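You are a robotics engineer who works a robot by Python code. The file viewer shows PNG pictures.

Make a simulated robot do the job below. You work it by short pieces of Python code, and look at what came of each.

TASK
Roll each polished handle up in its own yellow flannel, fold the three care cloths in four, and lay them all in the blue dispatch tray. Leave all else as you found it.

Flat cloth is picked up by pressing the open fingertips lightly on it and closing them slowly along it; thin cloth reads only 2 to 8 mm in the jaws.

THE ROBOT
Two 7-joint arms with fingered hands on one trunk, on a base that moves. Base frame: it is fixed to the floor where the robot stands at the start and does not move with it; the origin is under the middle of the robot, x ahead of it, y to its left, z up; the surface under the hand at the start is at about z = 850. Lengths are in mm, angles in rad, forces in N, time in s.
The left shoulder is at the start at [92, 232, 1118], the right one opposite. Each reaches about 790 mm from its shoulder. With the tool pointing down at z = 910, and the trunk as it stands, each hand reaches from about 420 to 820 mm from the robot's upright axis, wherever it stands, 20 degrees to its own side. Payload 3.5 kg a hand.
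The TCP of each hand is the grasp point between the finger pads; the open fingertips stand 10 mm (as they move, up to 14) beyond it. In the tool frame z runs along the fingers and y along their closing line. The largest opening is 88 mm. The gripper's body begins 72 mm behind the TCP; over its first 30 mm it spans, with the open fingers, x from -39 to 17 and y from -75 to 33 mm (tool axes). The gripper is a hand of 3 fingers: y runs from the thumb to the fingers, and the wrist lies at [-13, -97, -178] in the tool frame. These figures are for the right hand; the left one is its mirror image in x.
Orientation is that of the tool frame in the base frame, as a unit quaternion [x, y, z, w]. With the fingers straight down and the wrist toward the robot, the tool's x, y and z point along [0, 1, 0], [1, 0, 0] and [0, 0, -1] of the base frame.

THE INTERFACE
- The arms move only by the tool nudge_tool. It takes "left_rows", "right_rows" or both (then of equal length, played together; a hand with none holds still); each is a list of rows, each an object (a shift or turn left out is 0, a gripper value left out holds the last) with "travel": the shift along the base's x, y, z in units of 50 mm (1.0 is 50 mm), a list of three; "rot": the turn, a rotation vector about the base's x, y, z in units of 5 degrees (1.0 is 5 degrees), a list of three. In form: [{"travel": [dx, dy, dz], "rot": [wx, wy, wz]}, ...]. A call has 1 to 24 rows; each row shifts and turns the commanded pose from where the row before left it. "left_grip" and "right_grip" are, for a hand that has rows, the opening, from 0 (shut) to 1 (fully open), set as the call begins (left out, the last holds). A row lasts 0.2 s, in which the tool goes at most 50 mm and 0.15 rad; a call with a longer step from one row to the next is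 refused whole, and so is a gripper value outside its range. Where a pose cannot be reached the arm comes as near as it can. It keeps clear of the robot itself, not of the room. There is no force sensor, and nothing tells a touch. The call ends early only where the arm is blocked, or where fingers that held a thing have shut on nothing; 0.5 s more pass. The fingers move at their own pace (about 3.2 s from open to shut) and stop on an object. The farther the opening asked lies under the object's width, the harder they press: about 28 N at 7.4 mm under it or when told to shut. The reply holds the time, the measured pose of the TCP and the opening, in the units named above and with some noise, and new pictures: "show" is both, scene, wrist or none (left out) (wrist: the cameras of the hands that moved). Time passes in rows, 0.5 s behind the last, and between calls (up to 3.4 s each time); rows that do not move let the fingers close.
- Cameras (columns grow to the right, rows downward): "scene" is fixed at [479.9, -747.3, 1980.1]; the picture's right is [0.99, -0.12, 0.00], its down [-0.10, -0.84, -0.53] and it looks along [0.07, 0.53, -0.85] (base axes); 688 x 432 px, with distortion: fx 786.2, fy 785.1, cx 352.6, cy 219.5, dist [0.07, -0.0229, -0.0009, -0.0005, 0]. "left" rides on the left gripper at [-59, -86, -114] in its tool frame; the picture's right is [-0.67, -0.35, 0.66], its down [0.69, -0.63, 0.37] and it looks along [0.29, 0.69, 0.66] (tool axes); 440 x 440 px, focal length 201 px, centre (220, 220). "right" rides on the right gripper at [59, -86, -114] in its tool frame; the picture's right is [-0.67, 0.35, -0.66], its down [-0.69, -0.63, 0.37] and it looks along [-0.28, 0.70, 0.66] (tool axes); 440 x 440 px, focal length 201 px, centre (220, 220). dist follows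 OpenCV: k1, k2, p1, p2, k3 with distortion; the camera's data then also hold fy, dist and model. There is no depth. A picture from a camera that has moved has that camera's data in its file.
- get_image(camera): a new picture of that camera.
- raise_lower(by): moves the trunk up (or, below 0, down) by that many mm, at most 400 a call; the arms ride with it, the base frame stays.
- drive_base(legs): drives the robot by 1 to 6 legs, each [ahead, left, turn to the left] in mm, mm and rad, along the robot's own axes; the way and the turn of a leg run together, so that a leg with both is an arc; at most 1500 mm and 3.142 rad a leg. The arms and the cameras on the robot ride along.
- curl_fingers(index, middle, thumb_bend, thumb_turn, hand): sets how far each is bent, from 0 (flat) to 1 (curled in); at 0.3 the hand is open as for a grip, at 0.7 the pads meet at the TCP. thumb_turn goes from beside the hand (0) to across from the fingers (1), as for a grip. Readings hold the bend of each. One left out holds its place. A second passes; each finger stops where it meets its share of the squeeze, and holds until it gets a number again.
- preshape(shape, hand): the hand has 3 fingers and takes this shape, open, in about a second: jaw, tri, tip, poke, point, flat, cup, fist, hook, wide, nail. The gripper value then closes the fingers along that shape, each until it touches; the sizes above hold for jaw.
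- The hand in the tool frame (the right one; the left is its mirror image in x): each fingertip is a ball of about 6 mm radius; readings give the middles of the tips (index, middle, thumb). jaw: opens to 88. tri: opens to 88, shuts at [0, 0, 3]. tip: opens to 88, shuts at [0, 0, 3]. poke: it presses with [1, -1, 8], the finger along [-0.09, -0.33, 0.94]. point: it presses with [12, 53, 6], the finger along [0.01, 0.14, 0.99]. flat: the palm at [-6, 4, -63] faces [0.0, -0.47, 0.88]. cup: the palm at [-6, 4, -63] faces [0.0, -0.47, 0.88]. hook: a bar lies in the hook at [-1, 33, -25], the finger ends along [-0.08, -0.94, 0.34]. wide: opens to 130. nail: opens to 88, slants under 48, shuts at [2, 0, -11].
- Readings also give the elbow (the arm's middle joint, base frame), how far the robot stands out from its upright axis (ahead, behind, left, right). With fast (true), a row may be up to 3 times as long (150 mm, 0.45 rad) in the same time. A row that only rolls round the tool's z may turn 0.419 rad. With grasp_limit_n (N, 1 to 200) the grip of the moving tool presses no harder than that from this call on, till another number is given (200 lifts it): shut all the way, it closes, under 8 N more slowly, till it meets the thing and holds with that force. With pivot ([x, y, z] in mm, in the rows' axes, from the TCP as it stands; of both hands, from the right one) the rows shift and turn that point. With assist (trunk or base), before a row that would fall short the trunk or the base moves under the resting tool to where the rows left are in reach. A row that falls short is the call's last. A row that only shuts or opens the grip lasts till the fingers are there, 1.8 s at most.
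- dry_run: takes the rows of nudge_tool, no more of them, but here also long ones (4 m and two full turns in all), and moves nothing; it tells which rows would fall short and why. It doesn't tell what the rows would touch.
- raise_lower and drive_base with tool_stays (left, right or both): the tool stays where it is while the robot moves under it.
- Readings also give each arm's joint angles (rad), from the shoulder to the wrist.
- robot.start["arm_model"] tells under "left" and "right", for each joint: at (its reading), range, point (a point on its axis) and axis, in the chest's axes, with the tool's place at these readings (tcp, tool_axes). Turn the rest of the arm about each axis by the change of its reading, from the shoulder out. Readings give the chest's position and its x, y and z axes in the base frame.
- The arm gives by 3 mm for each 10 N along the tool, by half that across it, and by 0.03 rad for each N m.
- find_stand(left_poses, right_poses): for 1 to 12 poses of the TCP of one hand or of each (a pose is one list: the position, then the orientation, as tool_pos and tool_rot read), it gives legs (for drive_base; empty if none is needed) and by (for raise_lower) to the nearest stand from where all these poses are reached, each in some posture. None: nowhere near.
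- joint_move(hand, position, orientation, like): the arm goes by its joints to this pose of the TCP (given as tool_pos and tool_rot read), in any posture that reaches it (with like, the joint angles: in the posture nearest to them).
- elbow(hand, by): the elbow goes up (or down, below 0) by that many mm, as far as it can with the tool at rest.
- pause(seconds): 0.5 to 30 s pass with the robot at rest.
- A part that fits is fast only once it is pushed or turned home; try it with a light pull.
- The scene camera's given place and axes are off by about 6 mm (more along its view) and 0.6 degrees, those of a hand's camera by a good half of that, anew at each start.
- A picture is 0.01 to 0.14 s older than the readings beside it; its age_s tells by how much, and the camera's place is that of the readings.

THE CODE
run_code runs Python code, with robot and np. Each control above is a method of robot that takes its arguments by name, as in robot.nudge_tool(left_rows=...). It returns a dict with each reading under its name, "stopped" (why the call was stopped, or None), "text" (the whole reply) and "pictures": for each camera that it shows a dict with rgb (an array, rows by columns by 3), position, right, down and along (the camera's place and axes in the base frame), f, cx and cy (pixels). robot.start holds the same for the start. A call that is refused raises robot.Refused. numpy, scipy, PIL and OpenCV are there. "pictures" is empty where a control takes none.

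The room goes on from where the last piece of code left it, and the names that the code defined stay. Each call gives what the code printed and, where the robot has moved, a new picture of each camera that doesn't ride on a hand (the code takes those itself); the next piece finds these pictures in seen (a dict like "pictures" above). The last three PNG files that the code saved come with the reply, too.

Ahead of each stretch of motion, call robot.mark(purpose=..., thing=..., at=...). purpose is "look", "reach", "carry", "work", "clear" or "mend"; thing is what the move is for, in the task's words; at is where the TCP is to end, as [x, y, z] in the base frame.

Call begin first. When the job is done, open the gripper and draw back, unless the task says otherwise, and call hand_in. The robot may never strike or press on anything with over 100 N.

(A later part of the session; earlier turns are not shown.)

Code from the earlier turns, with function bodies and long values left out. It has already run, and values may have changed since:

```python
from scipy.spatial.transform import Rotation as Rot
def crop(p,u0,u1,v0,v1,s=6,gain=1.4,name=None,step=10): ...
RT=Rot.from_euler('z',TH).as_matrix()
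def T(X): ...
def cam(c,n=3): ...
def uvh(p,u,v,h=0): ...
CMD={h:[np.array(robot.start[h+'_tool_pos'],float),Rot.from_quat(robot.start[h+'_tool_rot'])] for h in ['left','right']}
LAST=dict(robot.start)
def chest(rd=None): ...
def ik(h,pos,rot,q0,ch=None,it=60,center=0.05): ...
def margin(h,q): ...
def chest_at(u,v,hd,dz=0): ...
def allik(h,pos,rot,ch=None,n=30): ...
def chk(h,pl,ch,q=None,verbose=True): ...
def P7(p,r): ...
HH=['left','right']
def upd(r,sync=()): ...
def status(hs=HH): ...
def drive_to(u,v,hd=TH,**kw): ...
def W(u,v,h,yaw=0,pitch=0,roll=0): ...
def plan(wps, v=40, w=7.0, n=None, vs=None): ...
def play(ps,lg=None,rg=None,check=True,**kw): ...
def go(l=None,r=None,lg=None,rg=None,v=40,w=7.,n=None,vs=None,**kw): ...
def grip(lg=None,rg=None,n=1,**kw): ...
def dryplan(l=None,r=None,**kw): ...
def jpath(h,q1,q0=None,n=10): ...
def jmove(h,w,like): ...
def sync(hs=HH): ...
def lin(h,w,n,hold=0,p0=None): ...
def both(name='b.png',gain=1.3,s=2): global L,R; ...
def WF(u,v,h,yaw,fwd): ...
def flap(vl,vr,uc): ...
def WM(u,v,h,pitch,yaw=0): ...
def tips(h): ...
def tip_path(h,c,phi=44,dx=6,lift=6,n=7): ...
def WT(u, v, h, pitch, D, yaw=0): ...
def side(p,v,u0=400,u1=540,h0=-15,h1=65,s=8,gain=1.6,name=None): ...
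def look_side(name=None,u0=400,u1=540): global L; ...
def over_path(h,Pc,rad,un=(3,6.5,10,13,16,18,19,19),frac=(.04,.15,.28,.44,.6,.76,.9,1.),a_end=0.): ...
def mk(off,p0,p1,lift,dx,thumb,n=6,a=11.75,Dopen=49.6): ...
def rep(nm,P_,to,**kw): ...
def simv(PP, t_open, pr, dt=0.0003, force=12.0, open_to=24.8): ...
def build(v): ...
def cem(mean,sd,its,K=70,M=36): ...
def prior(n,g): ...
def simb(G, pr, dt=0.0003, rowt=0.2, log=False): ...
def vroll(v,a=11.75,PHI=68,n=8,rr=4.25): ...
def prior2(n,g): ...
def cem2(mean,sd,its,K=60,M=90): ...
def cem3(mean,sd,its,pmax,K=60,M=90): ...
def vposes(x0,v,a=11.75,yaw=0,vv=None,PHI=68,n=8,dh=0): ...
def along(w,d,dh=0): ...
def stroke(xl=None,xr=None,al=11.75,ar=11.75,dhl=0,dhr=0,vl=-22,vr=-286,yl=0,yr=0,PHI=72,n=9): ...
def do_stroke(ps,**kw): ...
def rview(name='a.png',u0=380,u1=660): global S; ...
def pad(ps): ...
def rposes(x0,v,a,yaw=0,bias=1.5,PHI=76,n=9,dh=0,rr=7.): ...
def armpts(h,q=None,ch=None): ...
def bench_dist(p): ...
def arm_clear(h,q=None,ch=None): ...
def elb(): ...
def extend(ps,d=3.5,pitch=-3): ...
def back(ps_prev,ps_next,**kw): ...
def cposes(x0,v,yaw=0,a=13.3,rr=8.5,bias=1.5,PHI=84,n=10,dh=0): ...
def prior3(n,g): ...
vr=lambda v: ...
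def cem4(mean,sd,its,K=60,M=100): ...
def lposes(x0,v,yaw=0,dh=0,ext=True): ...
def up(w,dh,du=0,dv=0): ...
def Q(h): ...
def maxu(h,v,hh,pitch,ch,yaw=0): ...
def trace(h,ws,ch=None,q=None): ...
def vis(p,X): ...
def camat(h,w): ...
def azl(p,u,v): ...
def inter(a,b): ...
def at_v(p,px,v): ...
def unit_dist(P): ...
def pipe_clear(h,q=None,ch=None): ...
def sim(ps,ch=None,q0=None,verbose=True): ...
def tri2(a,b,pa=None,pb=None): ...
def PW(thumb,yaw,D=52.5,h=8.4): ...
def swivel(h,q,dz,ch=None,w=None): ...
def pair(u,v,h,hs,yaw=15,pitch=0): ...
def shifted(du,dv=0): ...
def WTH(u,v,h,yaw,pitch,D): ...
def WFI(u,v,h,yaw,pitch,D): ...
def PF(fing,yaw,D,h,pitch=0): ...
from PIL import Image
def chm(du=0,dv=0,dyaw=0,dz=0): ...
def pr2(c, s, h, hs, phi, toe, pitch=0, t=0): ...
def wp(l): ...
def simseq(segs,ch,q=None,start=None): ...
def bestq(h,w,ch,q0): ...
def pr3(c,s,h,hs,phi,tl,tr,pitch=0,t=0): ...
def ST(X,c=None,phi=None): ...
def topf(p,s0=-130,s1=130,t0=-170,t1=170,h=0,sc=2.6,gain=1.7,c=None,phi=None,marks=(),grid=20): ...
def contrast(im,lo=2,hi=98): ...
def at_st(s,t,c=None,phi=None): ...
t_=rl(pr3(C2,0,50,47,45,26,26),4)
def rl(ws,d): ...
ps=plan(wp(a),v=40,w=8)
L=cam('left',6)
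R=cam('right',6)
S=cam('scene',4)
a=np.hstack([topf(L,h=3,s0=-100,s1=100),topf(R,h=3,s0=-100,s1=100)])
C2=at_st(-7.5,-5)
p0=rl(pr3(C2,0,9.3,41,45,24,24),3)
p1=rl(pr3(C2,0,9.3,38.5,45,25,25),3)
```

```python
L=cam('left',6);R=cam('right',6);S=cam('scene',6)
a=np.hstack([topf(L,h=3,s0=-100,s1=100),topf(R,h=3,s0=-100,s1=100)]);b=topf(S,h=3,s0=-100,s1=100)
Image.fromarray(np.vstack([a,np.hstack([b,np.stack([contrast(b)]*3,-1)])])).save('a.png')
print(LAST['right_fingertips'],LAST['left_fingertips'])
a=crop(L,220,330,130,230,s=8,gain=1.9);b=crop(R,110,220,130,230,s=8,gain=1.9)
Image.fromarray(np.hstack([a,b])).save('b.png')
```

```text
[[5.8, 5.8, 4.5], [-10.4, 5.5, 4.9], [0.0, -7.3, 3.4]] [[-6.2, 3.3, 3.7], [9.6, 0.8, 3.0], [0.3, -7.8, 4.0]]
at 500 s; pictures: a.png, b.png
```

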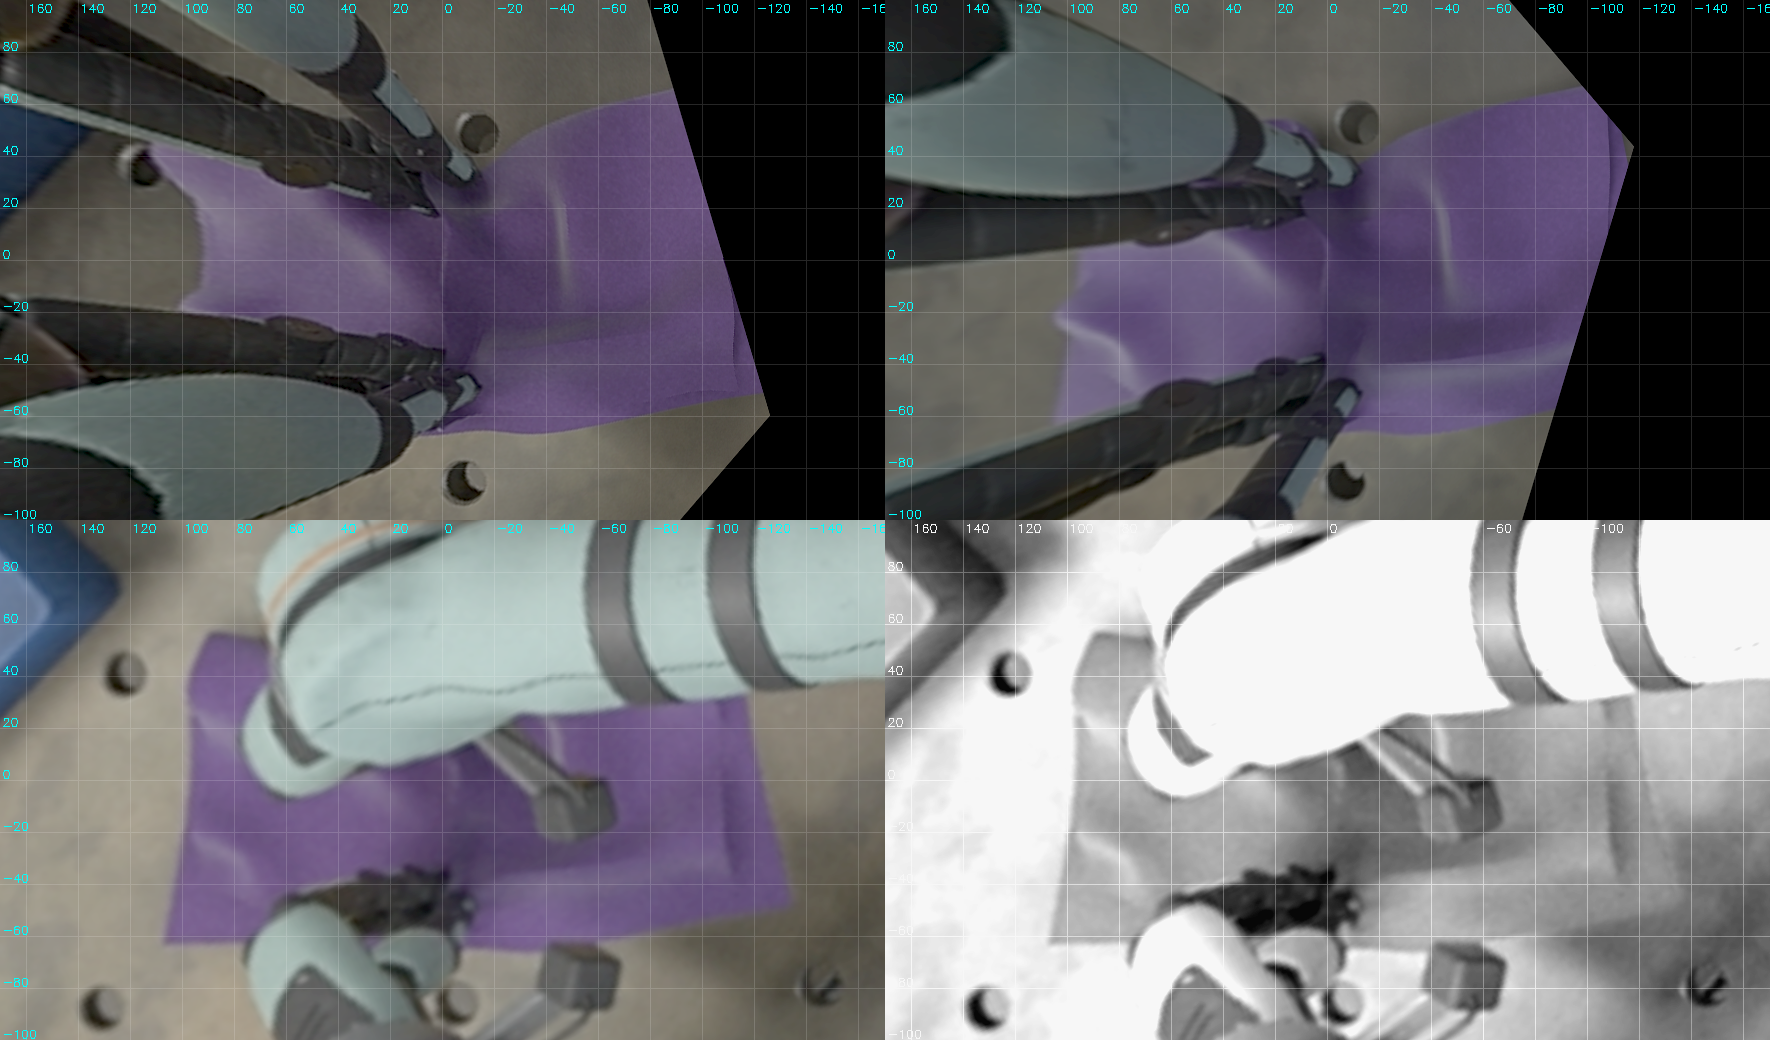

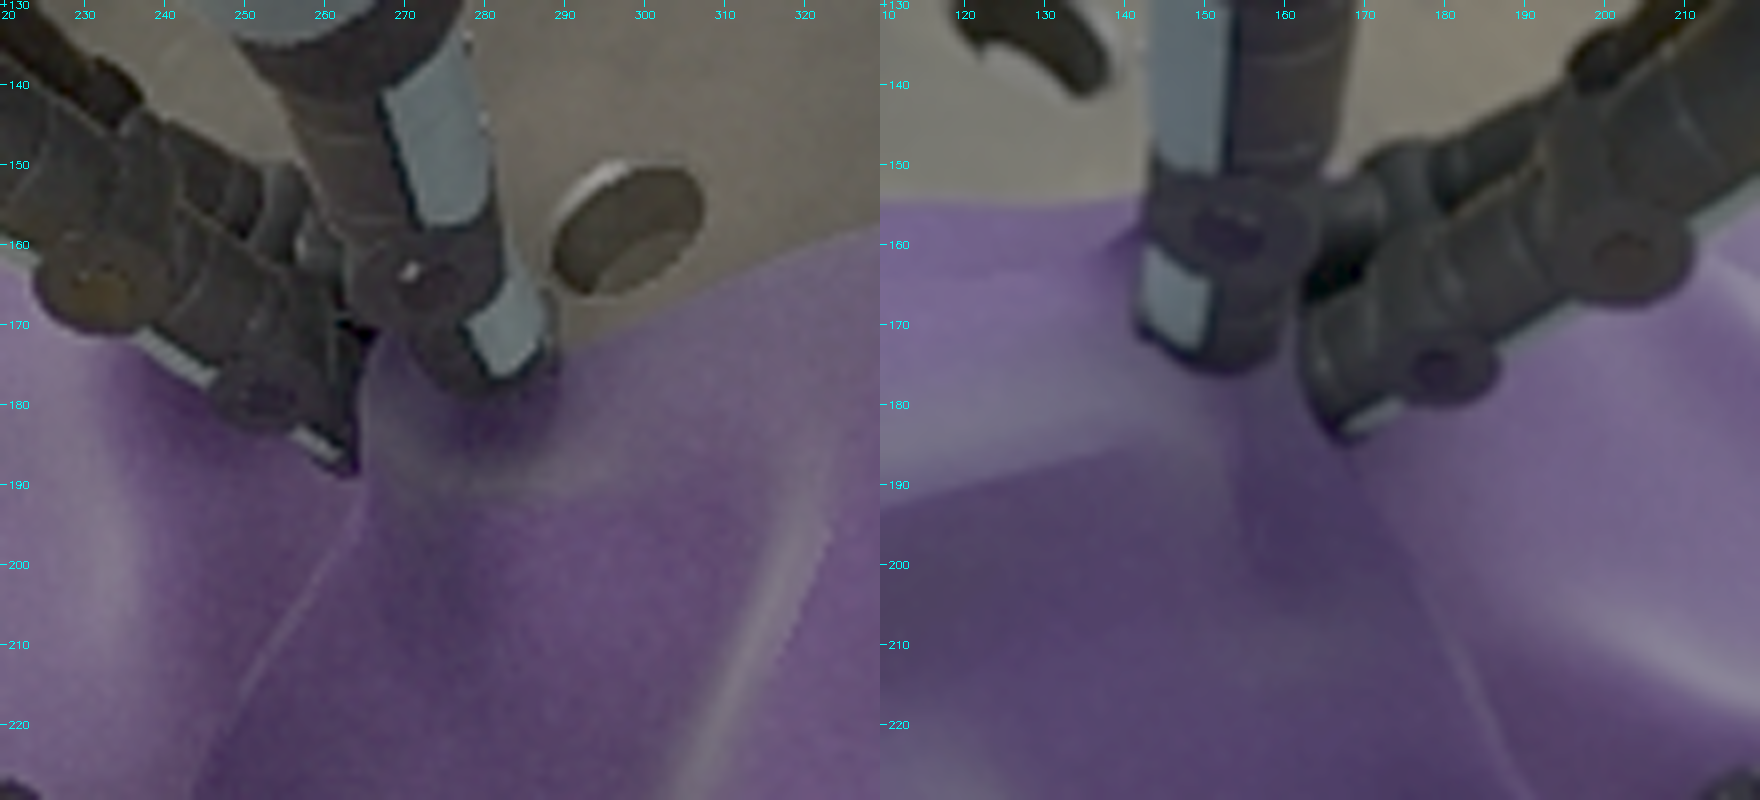

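```python
a=rl(pr3(C2,0,62,40,45,25,25),3)
robot.mark(purpose='work',thing='purple care cloth',at=[float(x) for x in a[0][0]])
play(plan(wp([a]),v=13))
status()
L=cam('left',6);R=cam('right',6);S=cam('scene',6)
crop(S,270,440,195,365,s=6,gain=1.7,name='a.png')
both('b.png',gain=1.7)
```

```text
left uvh [ 474.8 -241.2   64. ] err [-0.1 -1.2  2. ] rot err [-0.1 -0.   0.3] gap 0.0 bend [0.69, 0.71, 0.7, 1.0] 
     tips [[481.8, -245.9, 60.9], [472.1, -231.3, 59.1], [469.9, -243.0, 59.9]] q [1.25, 0.291, -1.157, 1.766, 1.457, -2.438, 2.768]
right uvh [ 531.4 -295.2   62.9] err [-0.   1.3  0.9] rot err [ 0.3  0.4 -0.1] gap 0.0 bend [0.65, 0.7, 0.32, 1.0] 
     tips [[527.2, -286.8, 57.8], [543.6, -296.6, 57.6], [528.7, -301.9, 59.5]] q [1.21, 0.913, -1.129, 1.628, 1.927, -1.049, -0.082]
at 502 s; pictures: scene, a.png, b.png
```

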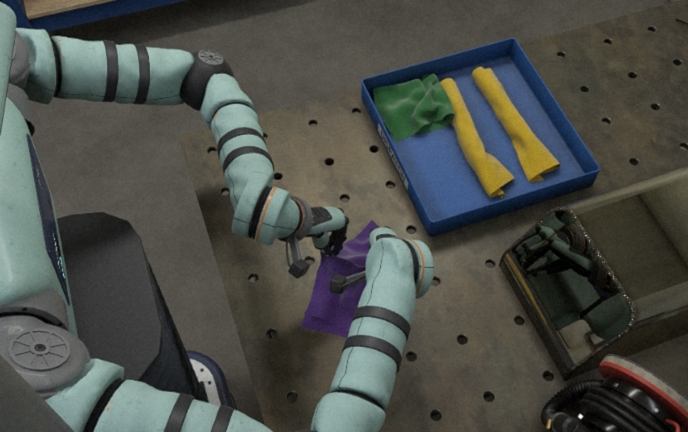

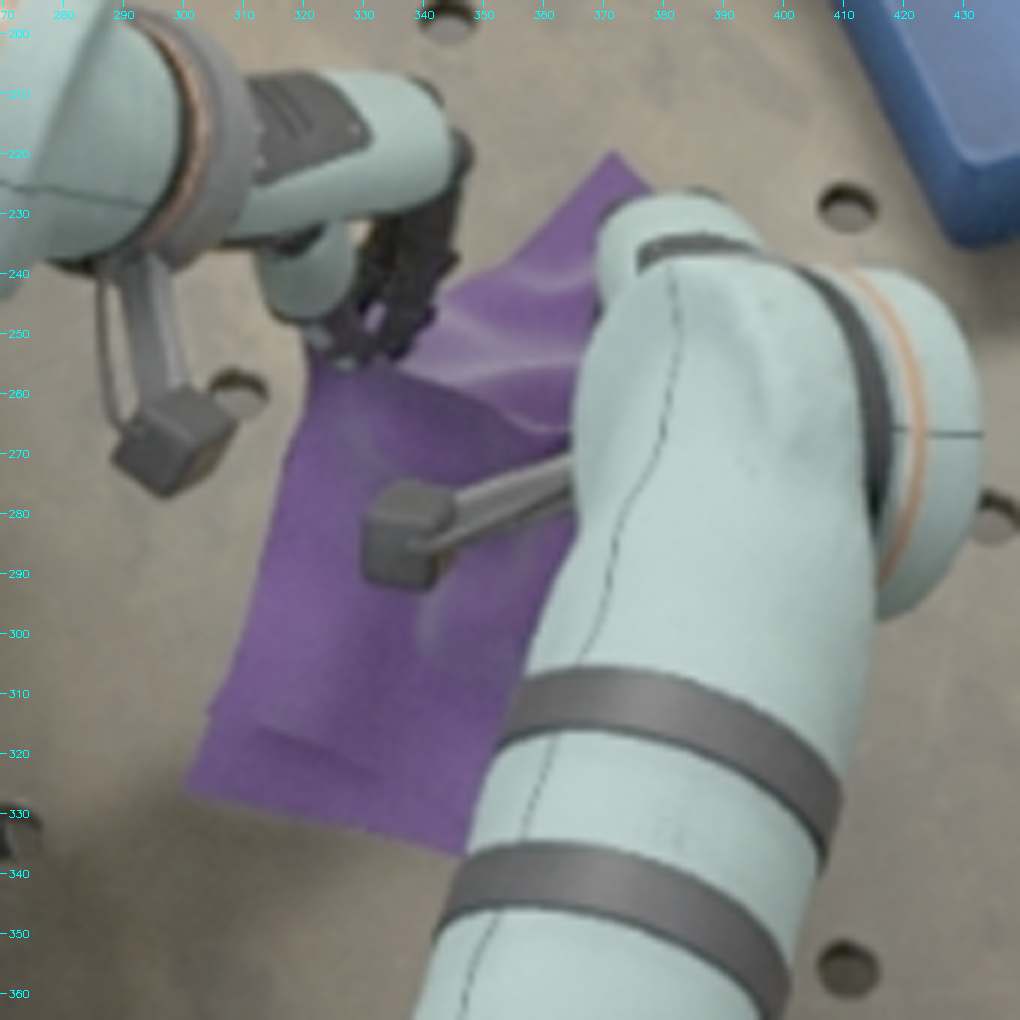

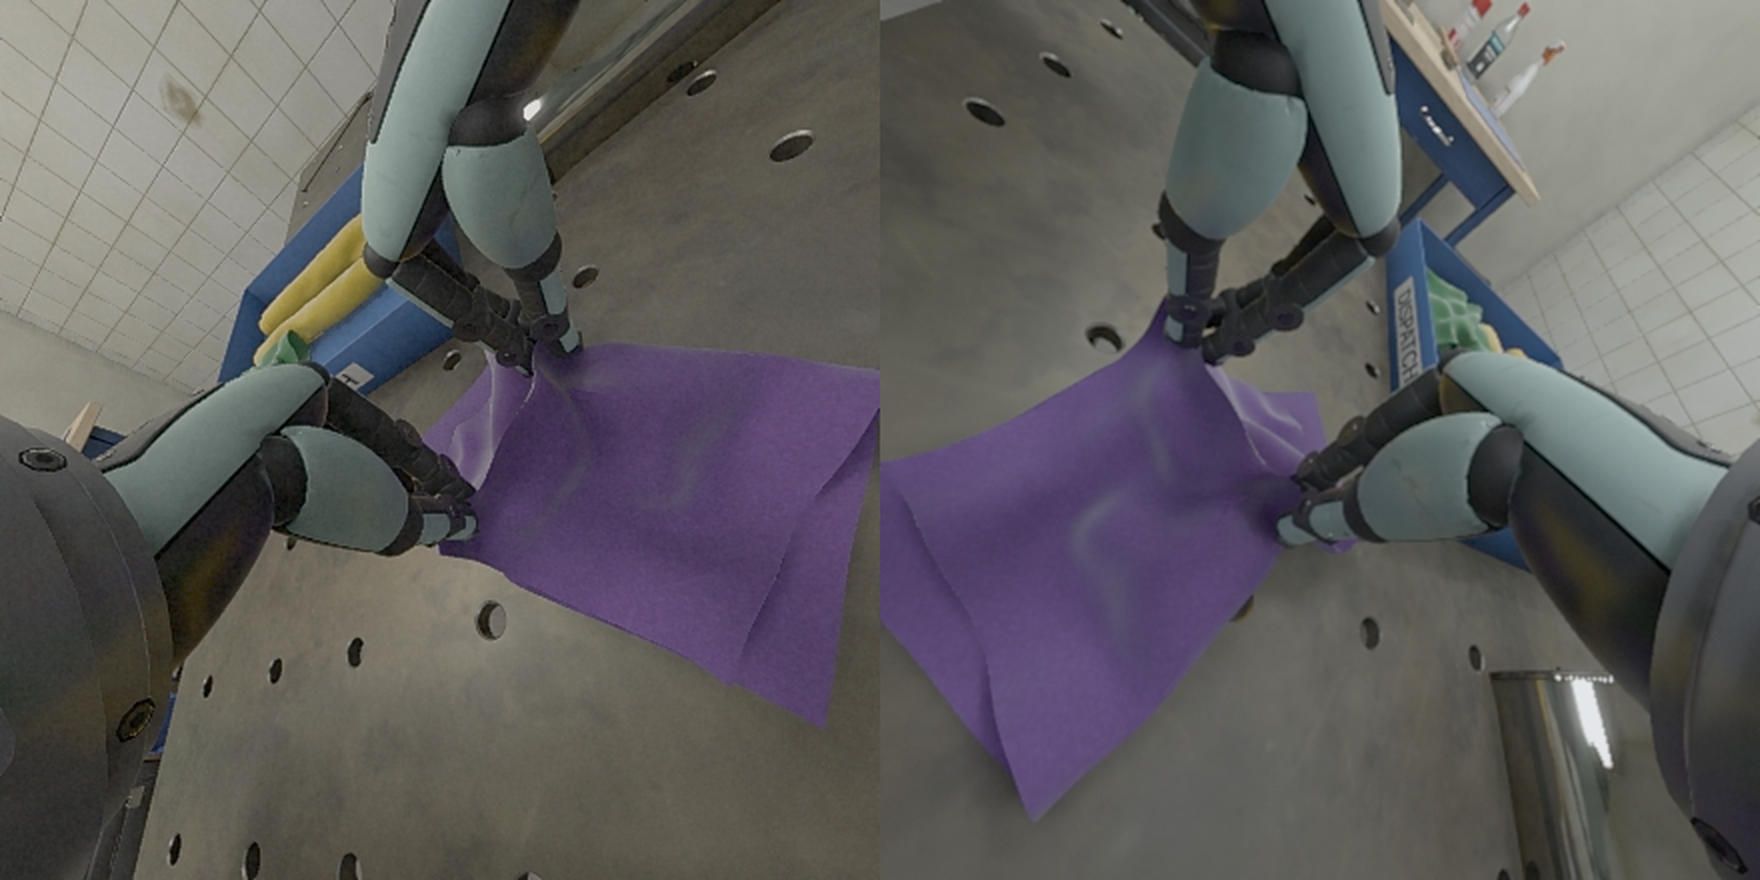

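```python
a=crop(L,215,440,160,380,s=4,gain=1.7);b=crop(R,0,235,160,420,s=4,gain=1.7)
Image.fromarray(contrast(a)).save('a.png');Image.fromarray(contrast(b)).save('b.png')
print('bot hem corner',ST(tri2((412.5,363),(300.3,325.5),L,S)[0]),tri2((412.5,363),(300.3,325.5),L,S)[1])
print('top hem corner',ST(tri2((366,343),(304,313.5),L,S)[0]),tri2((366,343),(304,313.5),L,S)[1])
print('fold corner',ST(uvh(R,77.5,410.5,4)))
print('left hem corner',ST(tri2((371.5,219),(218,196),S,R)[0]),tri2((371.5,219),(218,196),S,R)[1])
```

```text
bot hem corner [ -45.  -114.6    3. ] 0.6
top hem corner [-50.  -93.    0.7] 0.6
fold corner [ 67.9 -97.2   4. ]
left hem corner [-27.4 112.9   1.6] 0.1
at 502 s; pictures: a.png, b.png
```

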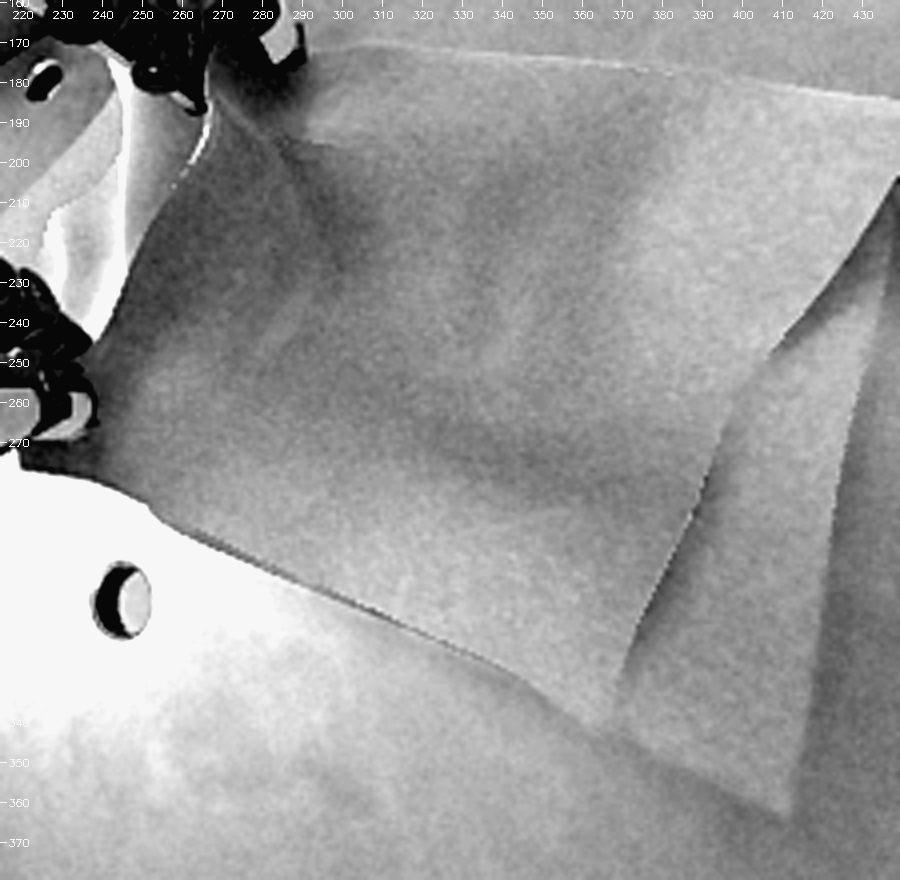

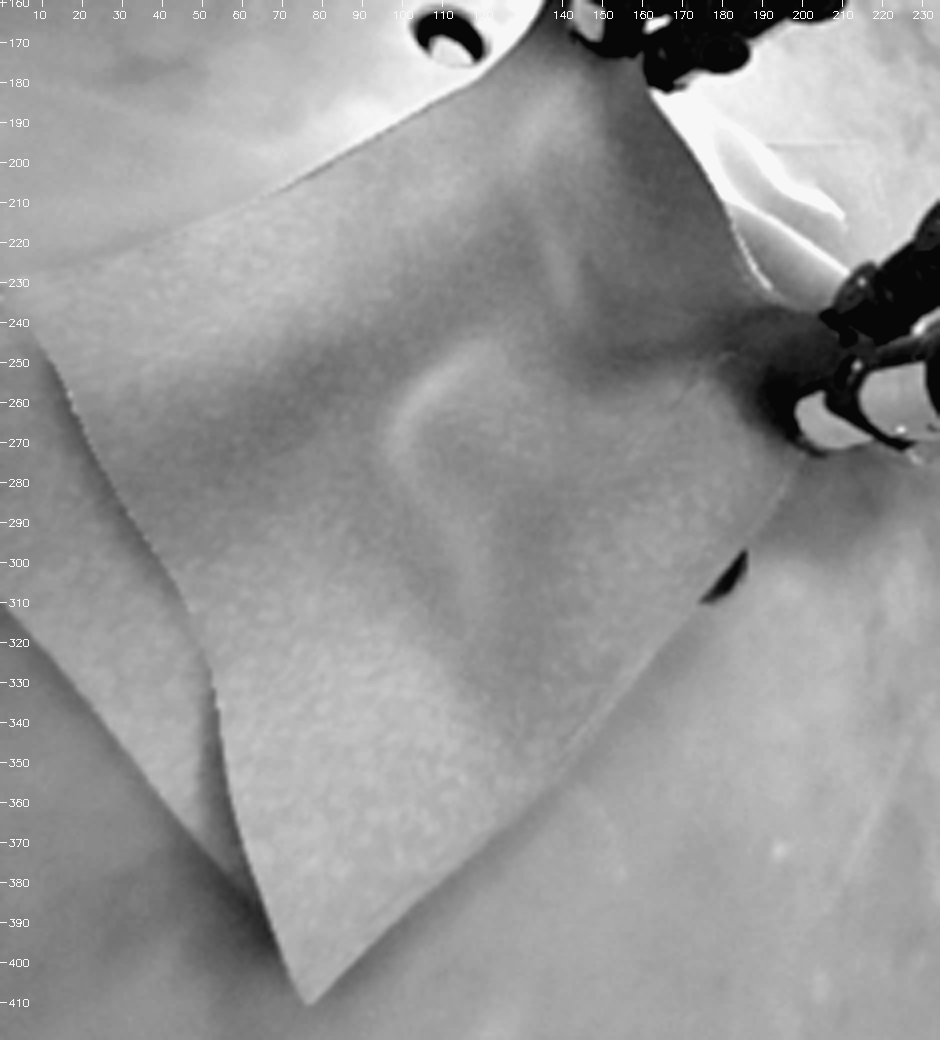

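```python
robot.mark(purpose='mend',thing='purple care cloth',at=[float(x) for x in p0[0][0]])
rr=rl(pr3(C2,0,11.5,40,45,25,27),10)[1]
play(plan(wp([(up(p1[0],0.8),rr)]),v=15))
l0=rl(pr3(C2,0,10.3,41,45,22,22),0)[0]
play({'left':lin('left',l0,8,1)},lg=46,grasp_limit_n=200)
status()
L=cam('left',6);R=cam('right',6);S=cam('scene',6)
a=np.hstack([topf(L,h=3,s0=-100,s1=100),topf(R,h=3,s0=-100,s1=100)]);b=topf(S,h=3,s0=-100,s1=100)
Image.fromarray(np.vstack([a,np.hstack([b,np.stack([contrast(b)]*3,-1)])])).save('a.png')
both('b.png',gain=1.7)
```

```text
left uvh [ 473.3 -239.5   11.8] err [-0.9 -0.3  1.5] rot err [-0.1 -0.5  0.1] gap 45.8 bend [0.49, 0.5, 0.5, 1.0] 
     tips [[501.9, -233.1, 8.9], [496.6, -220.0, 9.1], [446.0, -251.8, 10.0]] q [1.176, 0.234, -1.222, 1.651, 1.328, -2.377, 2.742]
right uvh [ 531.9 -296.4   14. ] err [0.4 0.1 2.5] rot err [0.2 0.2 0.1] gap 0.0 bend [0.65, 0.7, 0.32, 1.0] 
     tips [[526.8, -288.0, 9.8], [543.4, -297.2, 7.3], [529.2, -302.9, 9.5]] q [1.133, 0.808, -1.11, 1.431, 2.075, -1.108, -0.274]
at 506 s; pictures: scene, a.png, b.png
```

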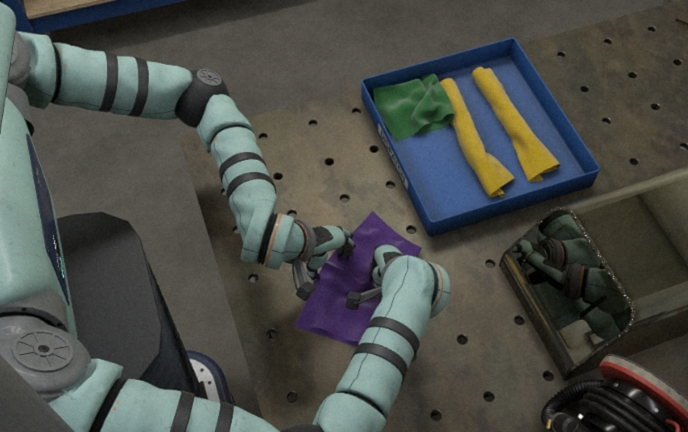

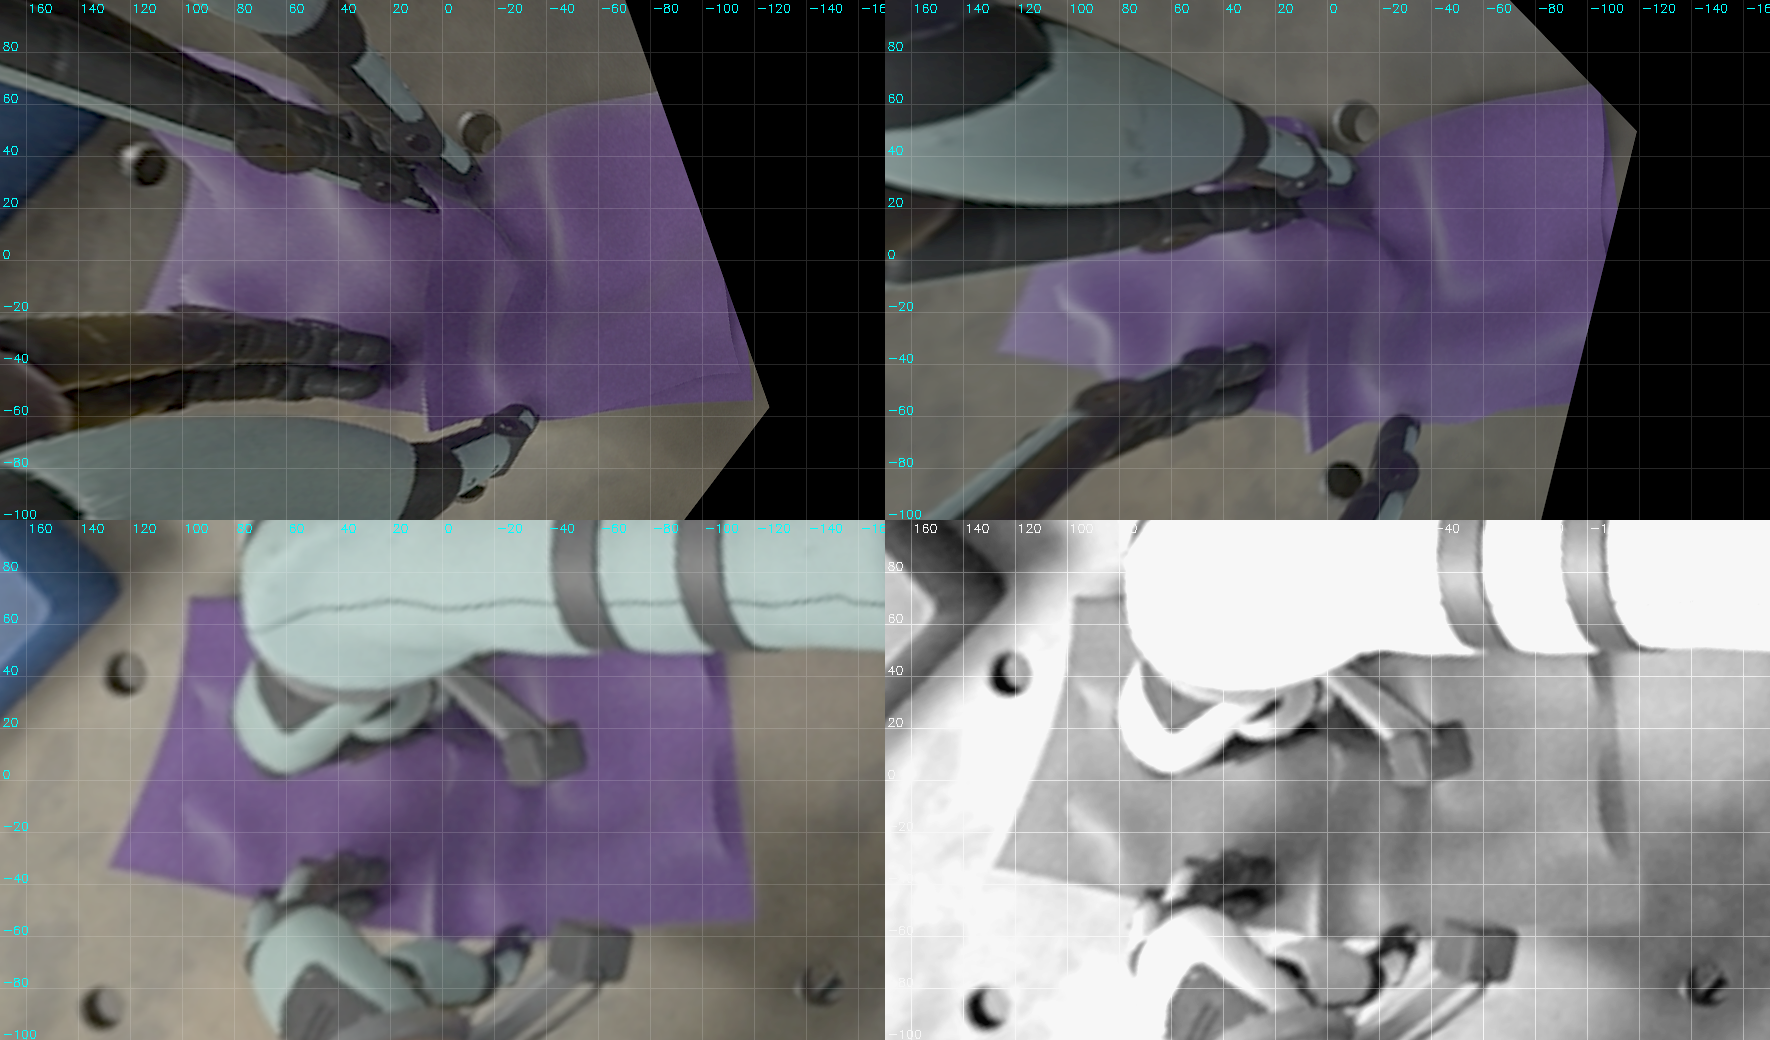

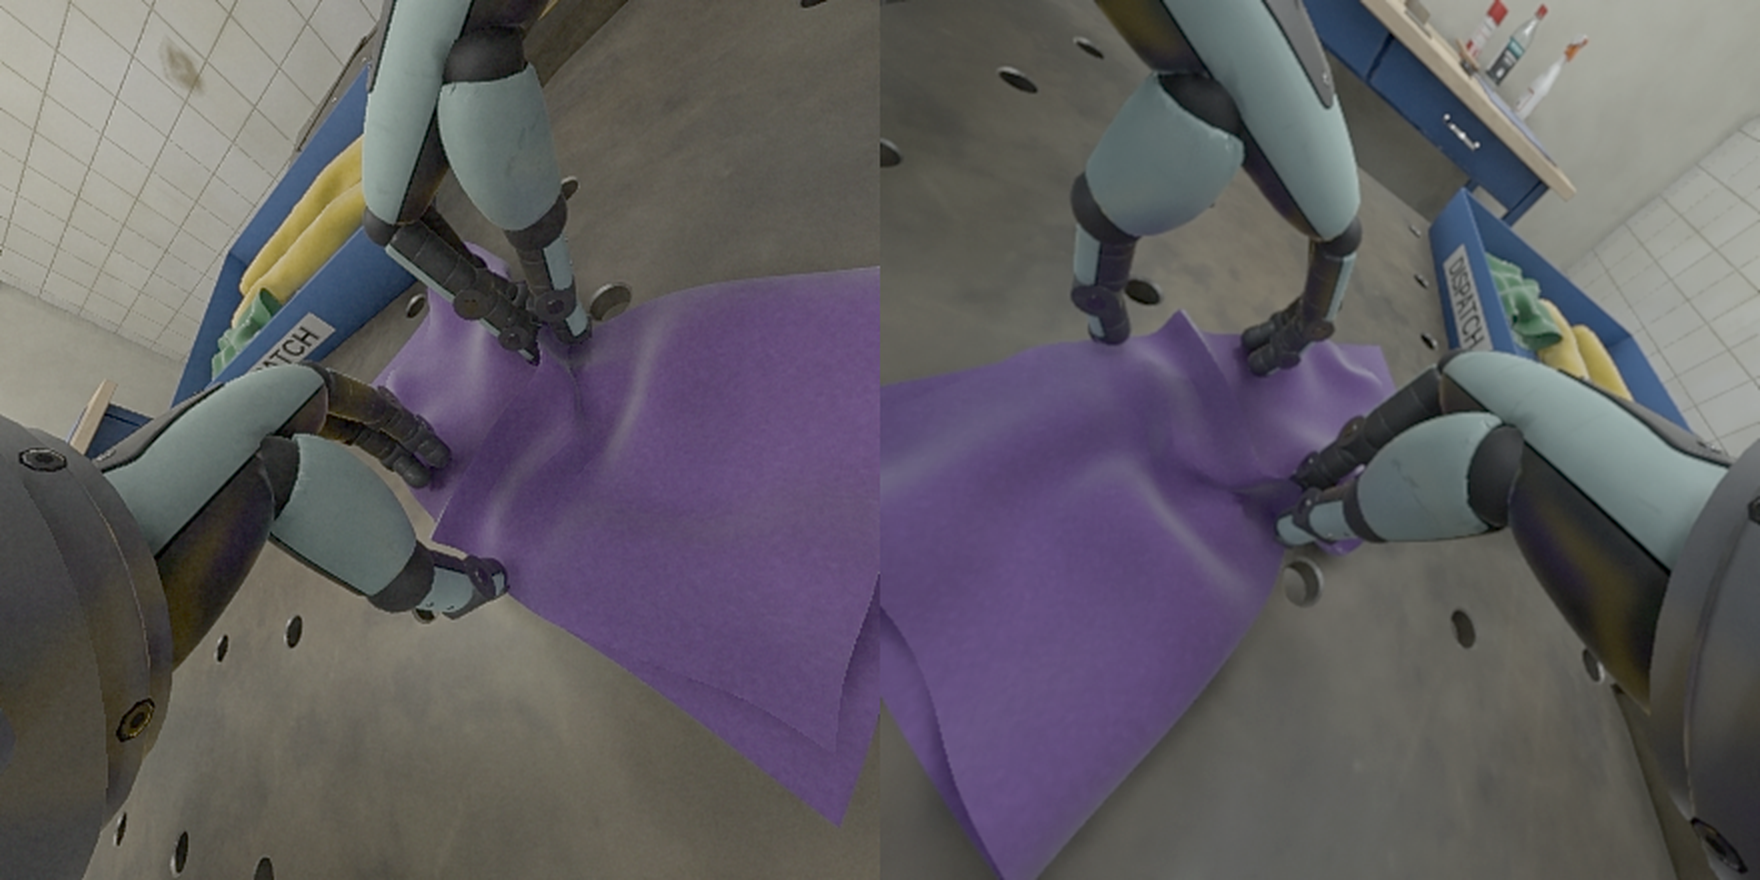

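```python
YL=24
def th(s,t,h,pitch,D,yaw=YL): return WTH(*at_st(s,t),h,yaw,pitch,D)
la=th(-49,-25,4.2,2,54);lb=th(-51.5,-31,4.2,1.5,68);lc=th(-51,-30,4.4,1,13)
print(ST(T(la[0])),ST(T(lb[0])),ST(T(lc[0])))
robot.mark(purpose='mend',thing='purple care cloth',at=[float(x) for x in lc[0]])
go(l=[up(CMD['left'],11),up(la,14),la],lg=42,vs=[12,12,9])
play({'left':lin('left',lb,3)},lg=55)
status(['left'])
both('a.png',gain=1.7)
r2=(CMD['right'][0]+RT@np.array([*(at_st(0,-17)-at_st(0,0)),0.5]),CMD['right'][1])
play({'left':lin('left',lc,10,2),'right':lin('right',r2,10,2)},lg=0)
status()
L=cam('left',6);R=cam('right',6);S=cam('scene',6)
a=np.hstack([topf(L,h=3,s0=-100,s1=100),topf(R,h=3,s0=-100,s1=100)]);b=topf(S,h=3,s0=-100,s1=100)
Image.fromarray(np.vstack([a,np.hstack([b,np.stack([contrast(b)]*3,-1)])])).save('c.png')
both('b.png',gain=1.7)
```

```text
[-39.4   0.1   7.6] [-39.3   0.7   7.6] [-48.7 -24.    7. ]
left uvh [ 483.7 -241.7   10.5] err [-1.   0.   2.9] rot err [-0.4 -0.3 -0. ] gap 56.4 bend [0.45, 0.45, 0.44, 0.99] 
     tips [[515.9, -232.3, 8.6], [511.6, -220.0, 9.0], [448.8, -257.0, 7.6]] q [1.187, 0.218, -1.223, 1.604, 1.288, -2.347, 2.719]
left uvh [ 460.5 -253.3   10.9] err [-0.1 -0.8  3.9] rot err [-0.1 -0.2 -0.1] gap 0.0 bend [0.7, 0.71, 0.69, 1.0] 
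     tips [[464.5, -257.0, 8.5], [456.9, -245.2, 7.9], [452.1, -256.9, 7.3]] q [1.173, 0.18, -1.23, 1.634, 1.36, -2.454, 2.824]
right uvh [ 519.5 -307.6   14.2] err [0.  0.9 2.2] rot err [0.3 0.3 0.1] gap 0.0 bend [0.65, 0.7, 0.32, 1.0] 
     tips [[514.4, -299.3, 10.0], [531.0, -308.4, 7.5], [517.0, -312.9, 10.4]] q [1.105, 0.859, -1.105, 1.497, 2.066, -1.096, -0.265]
at 511 s; pictures: scene, a.png, c.png, b.png
```

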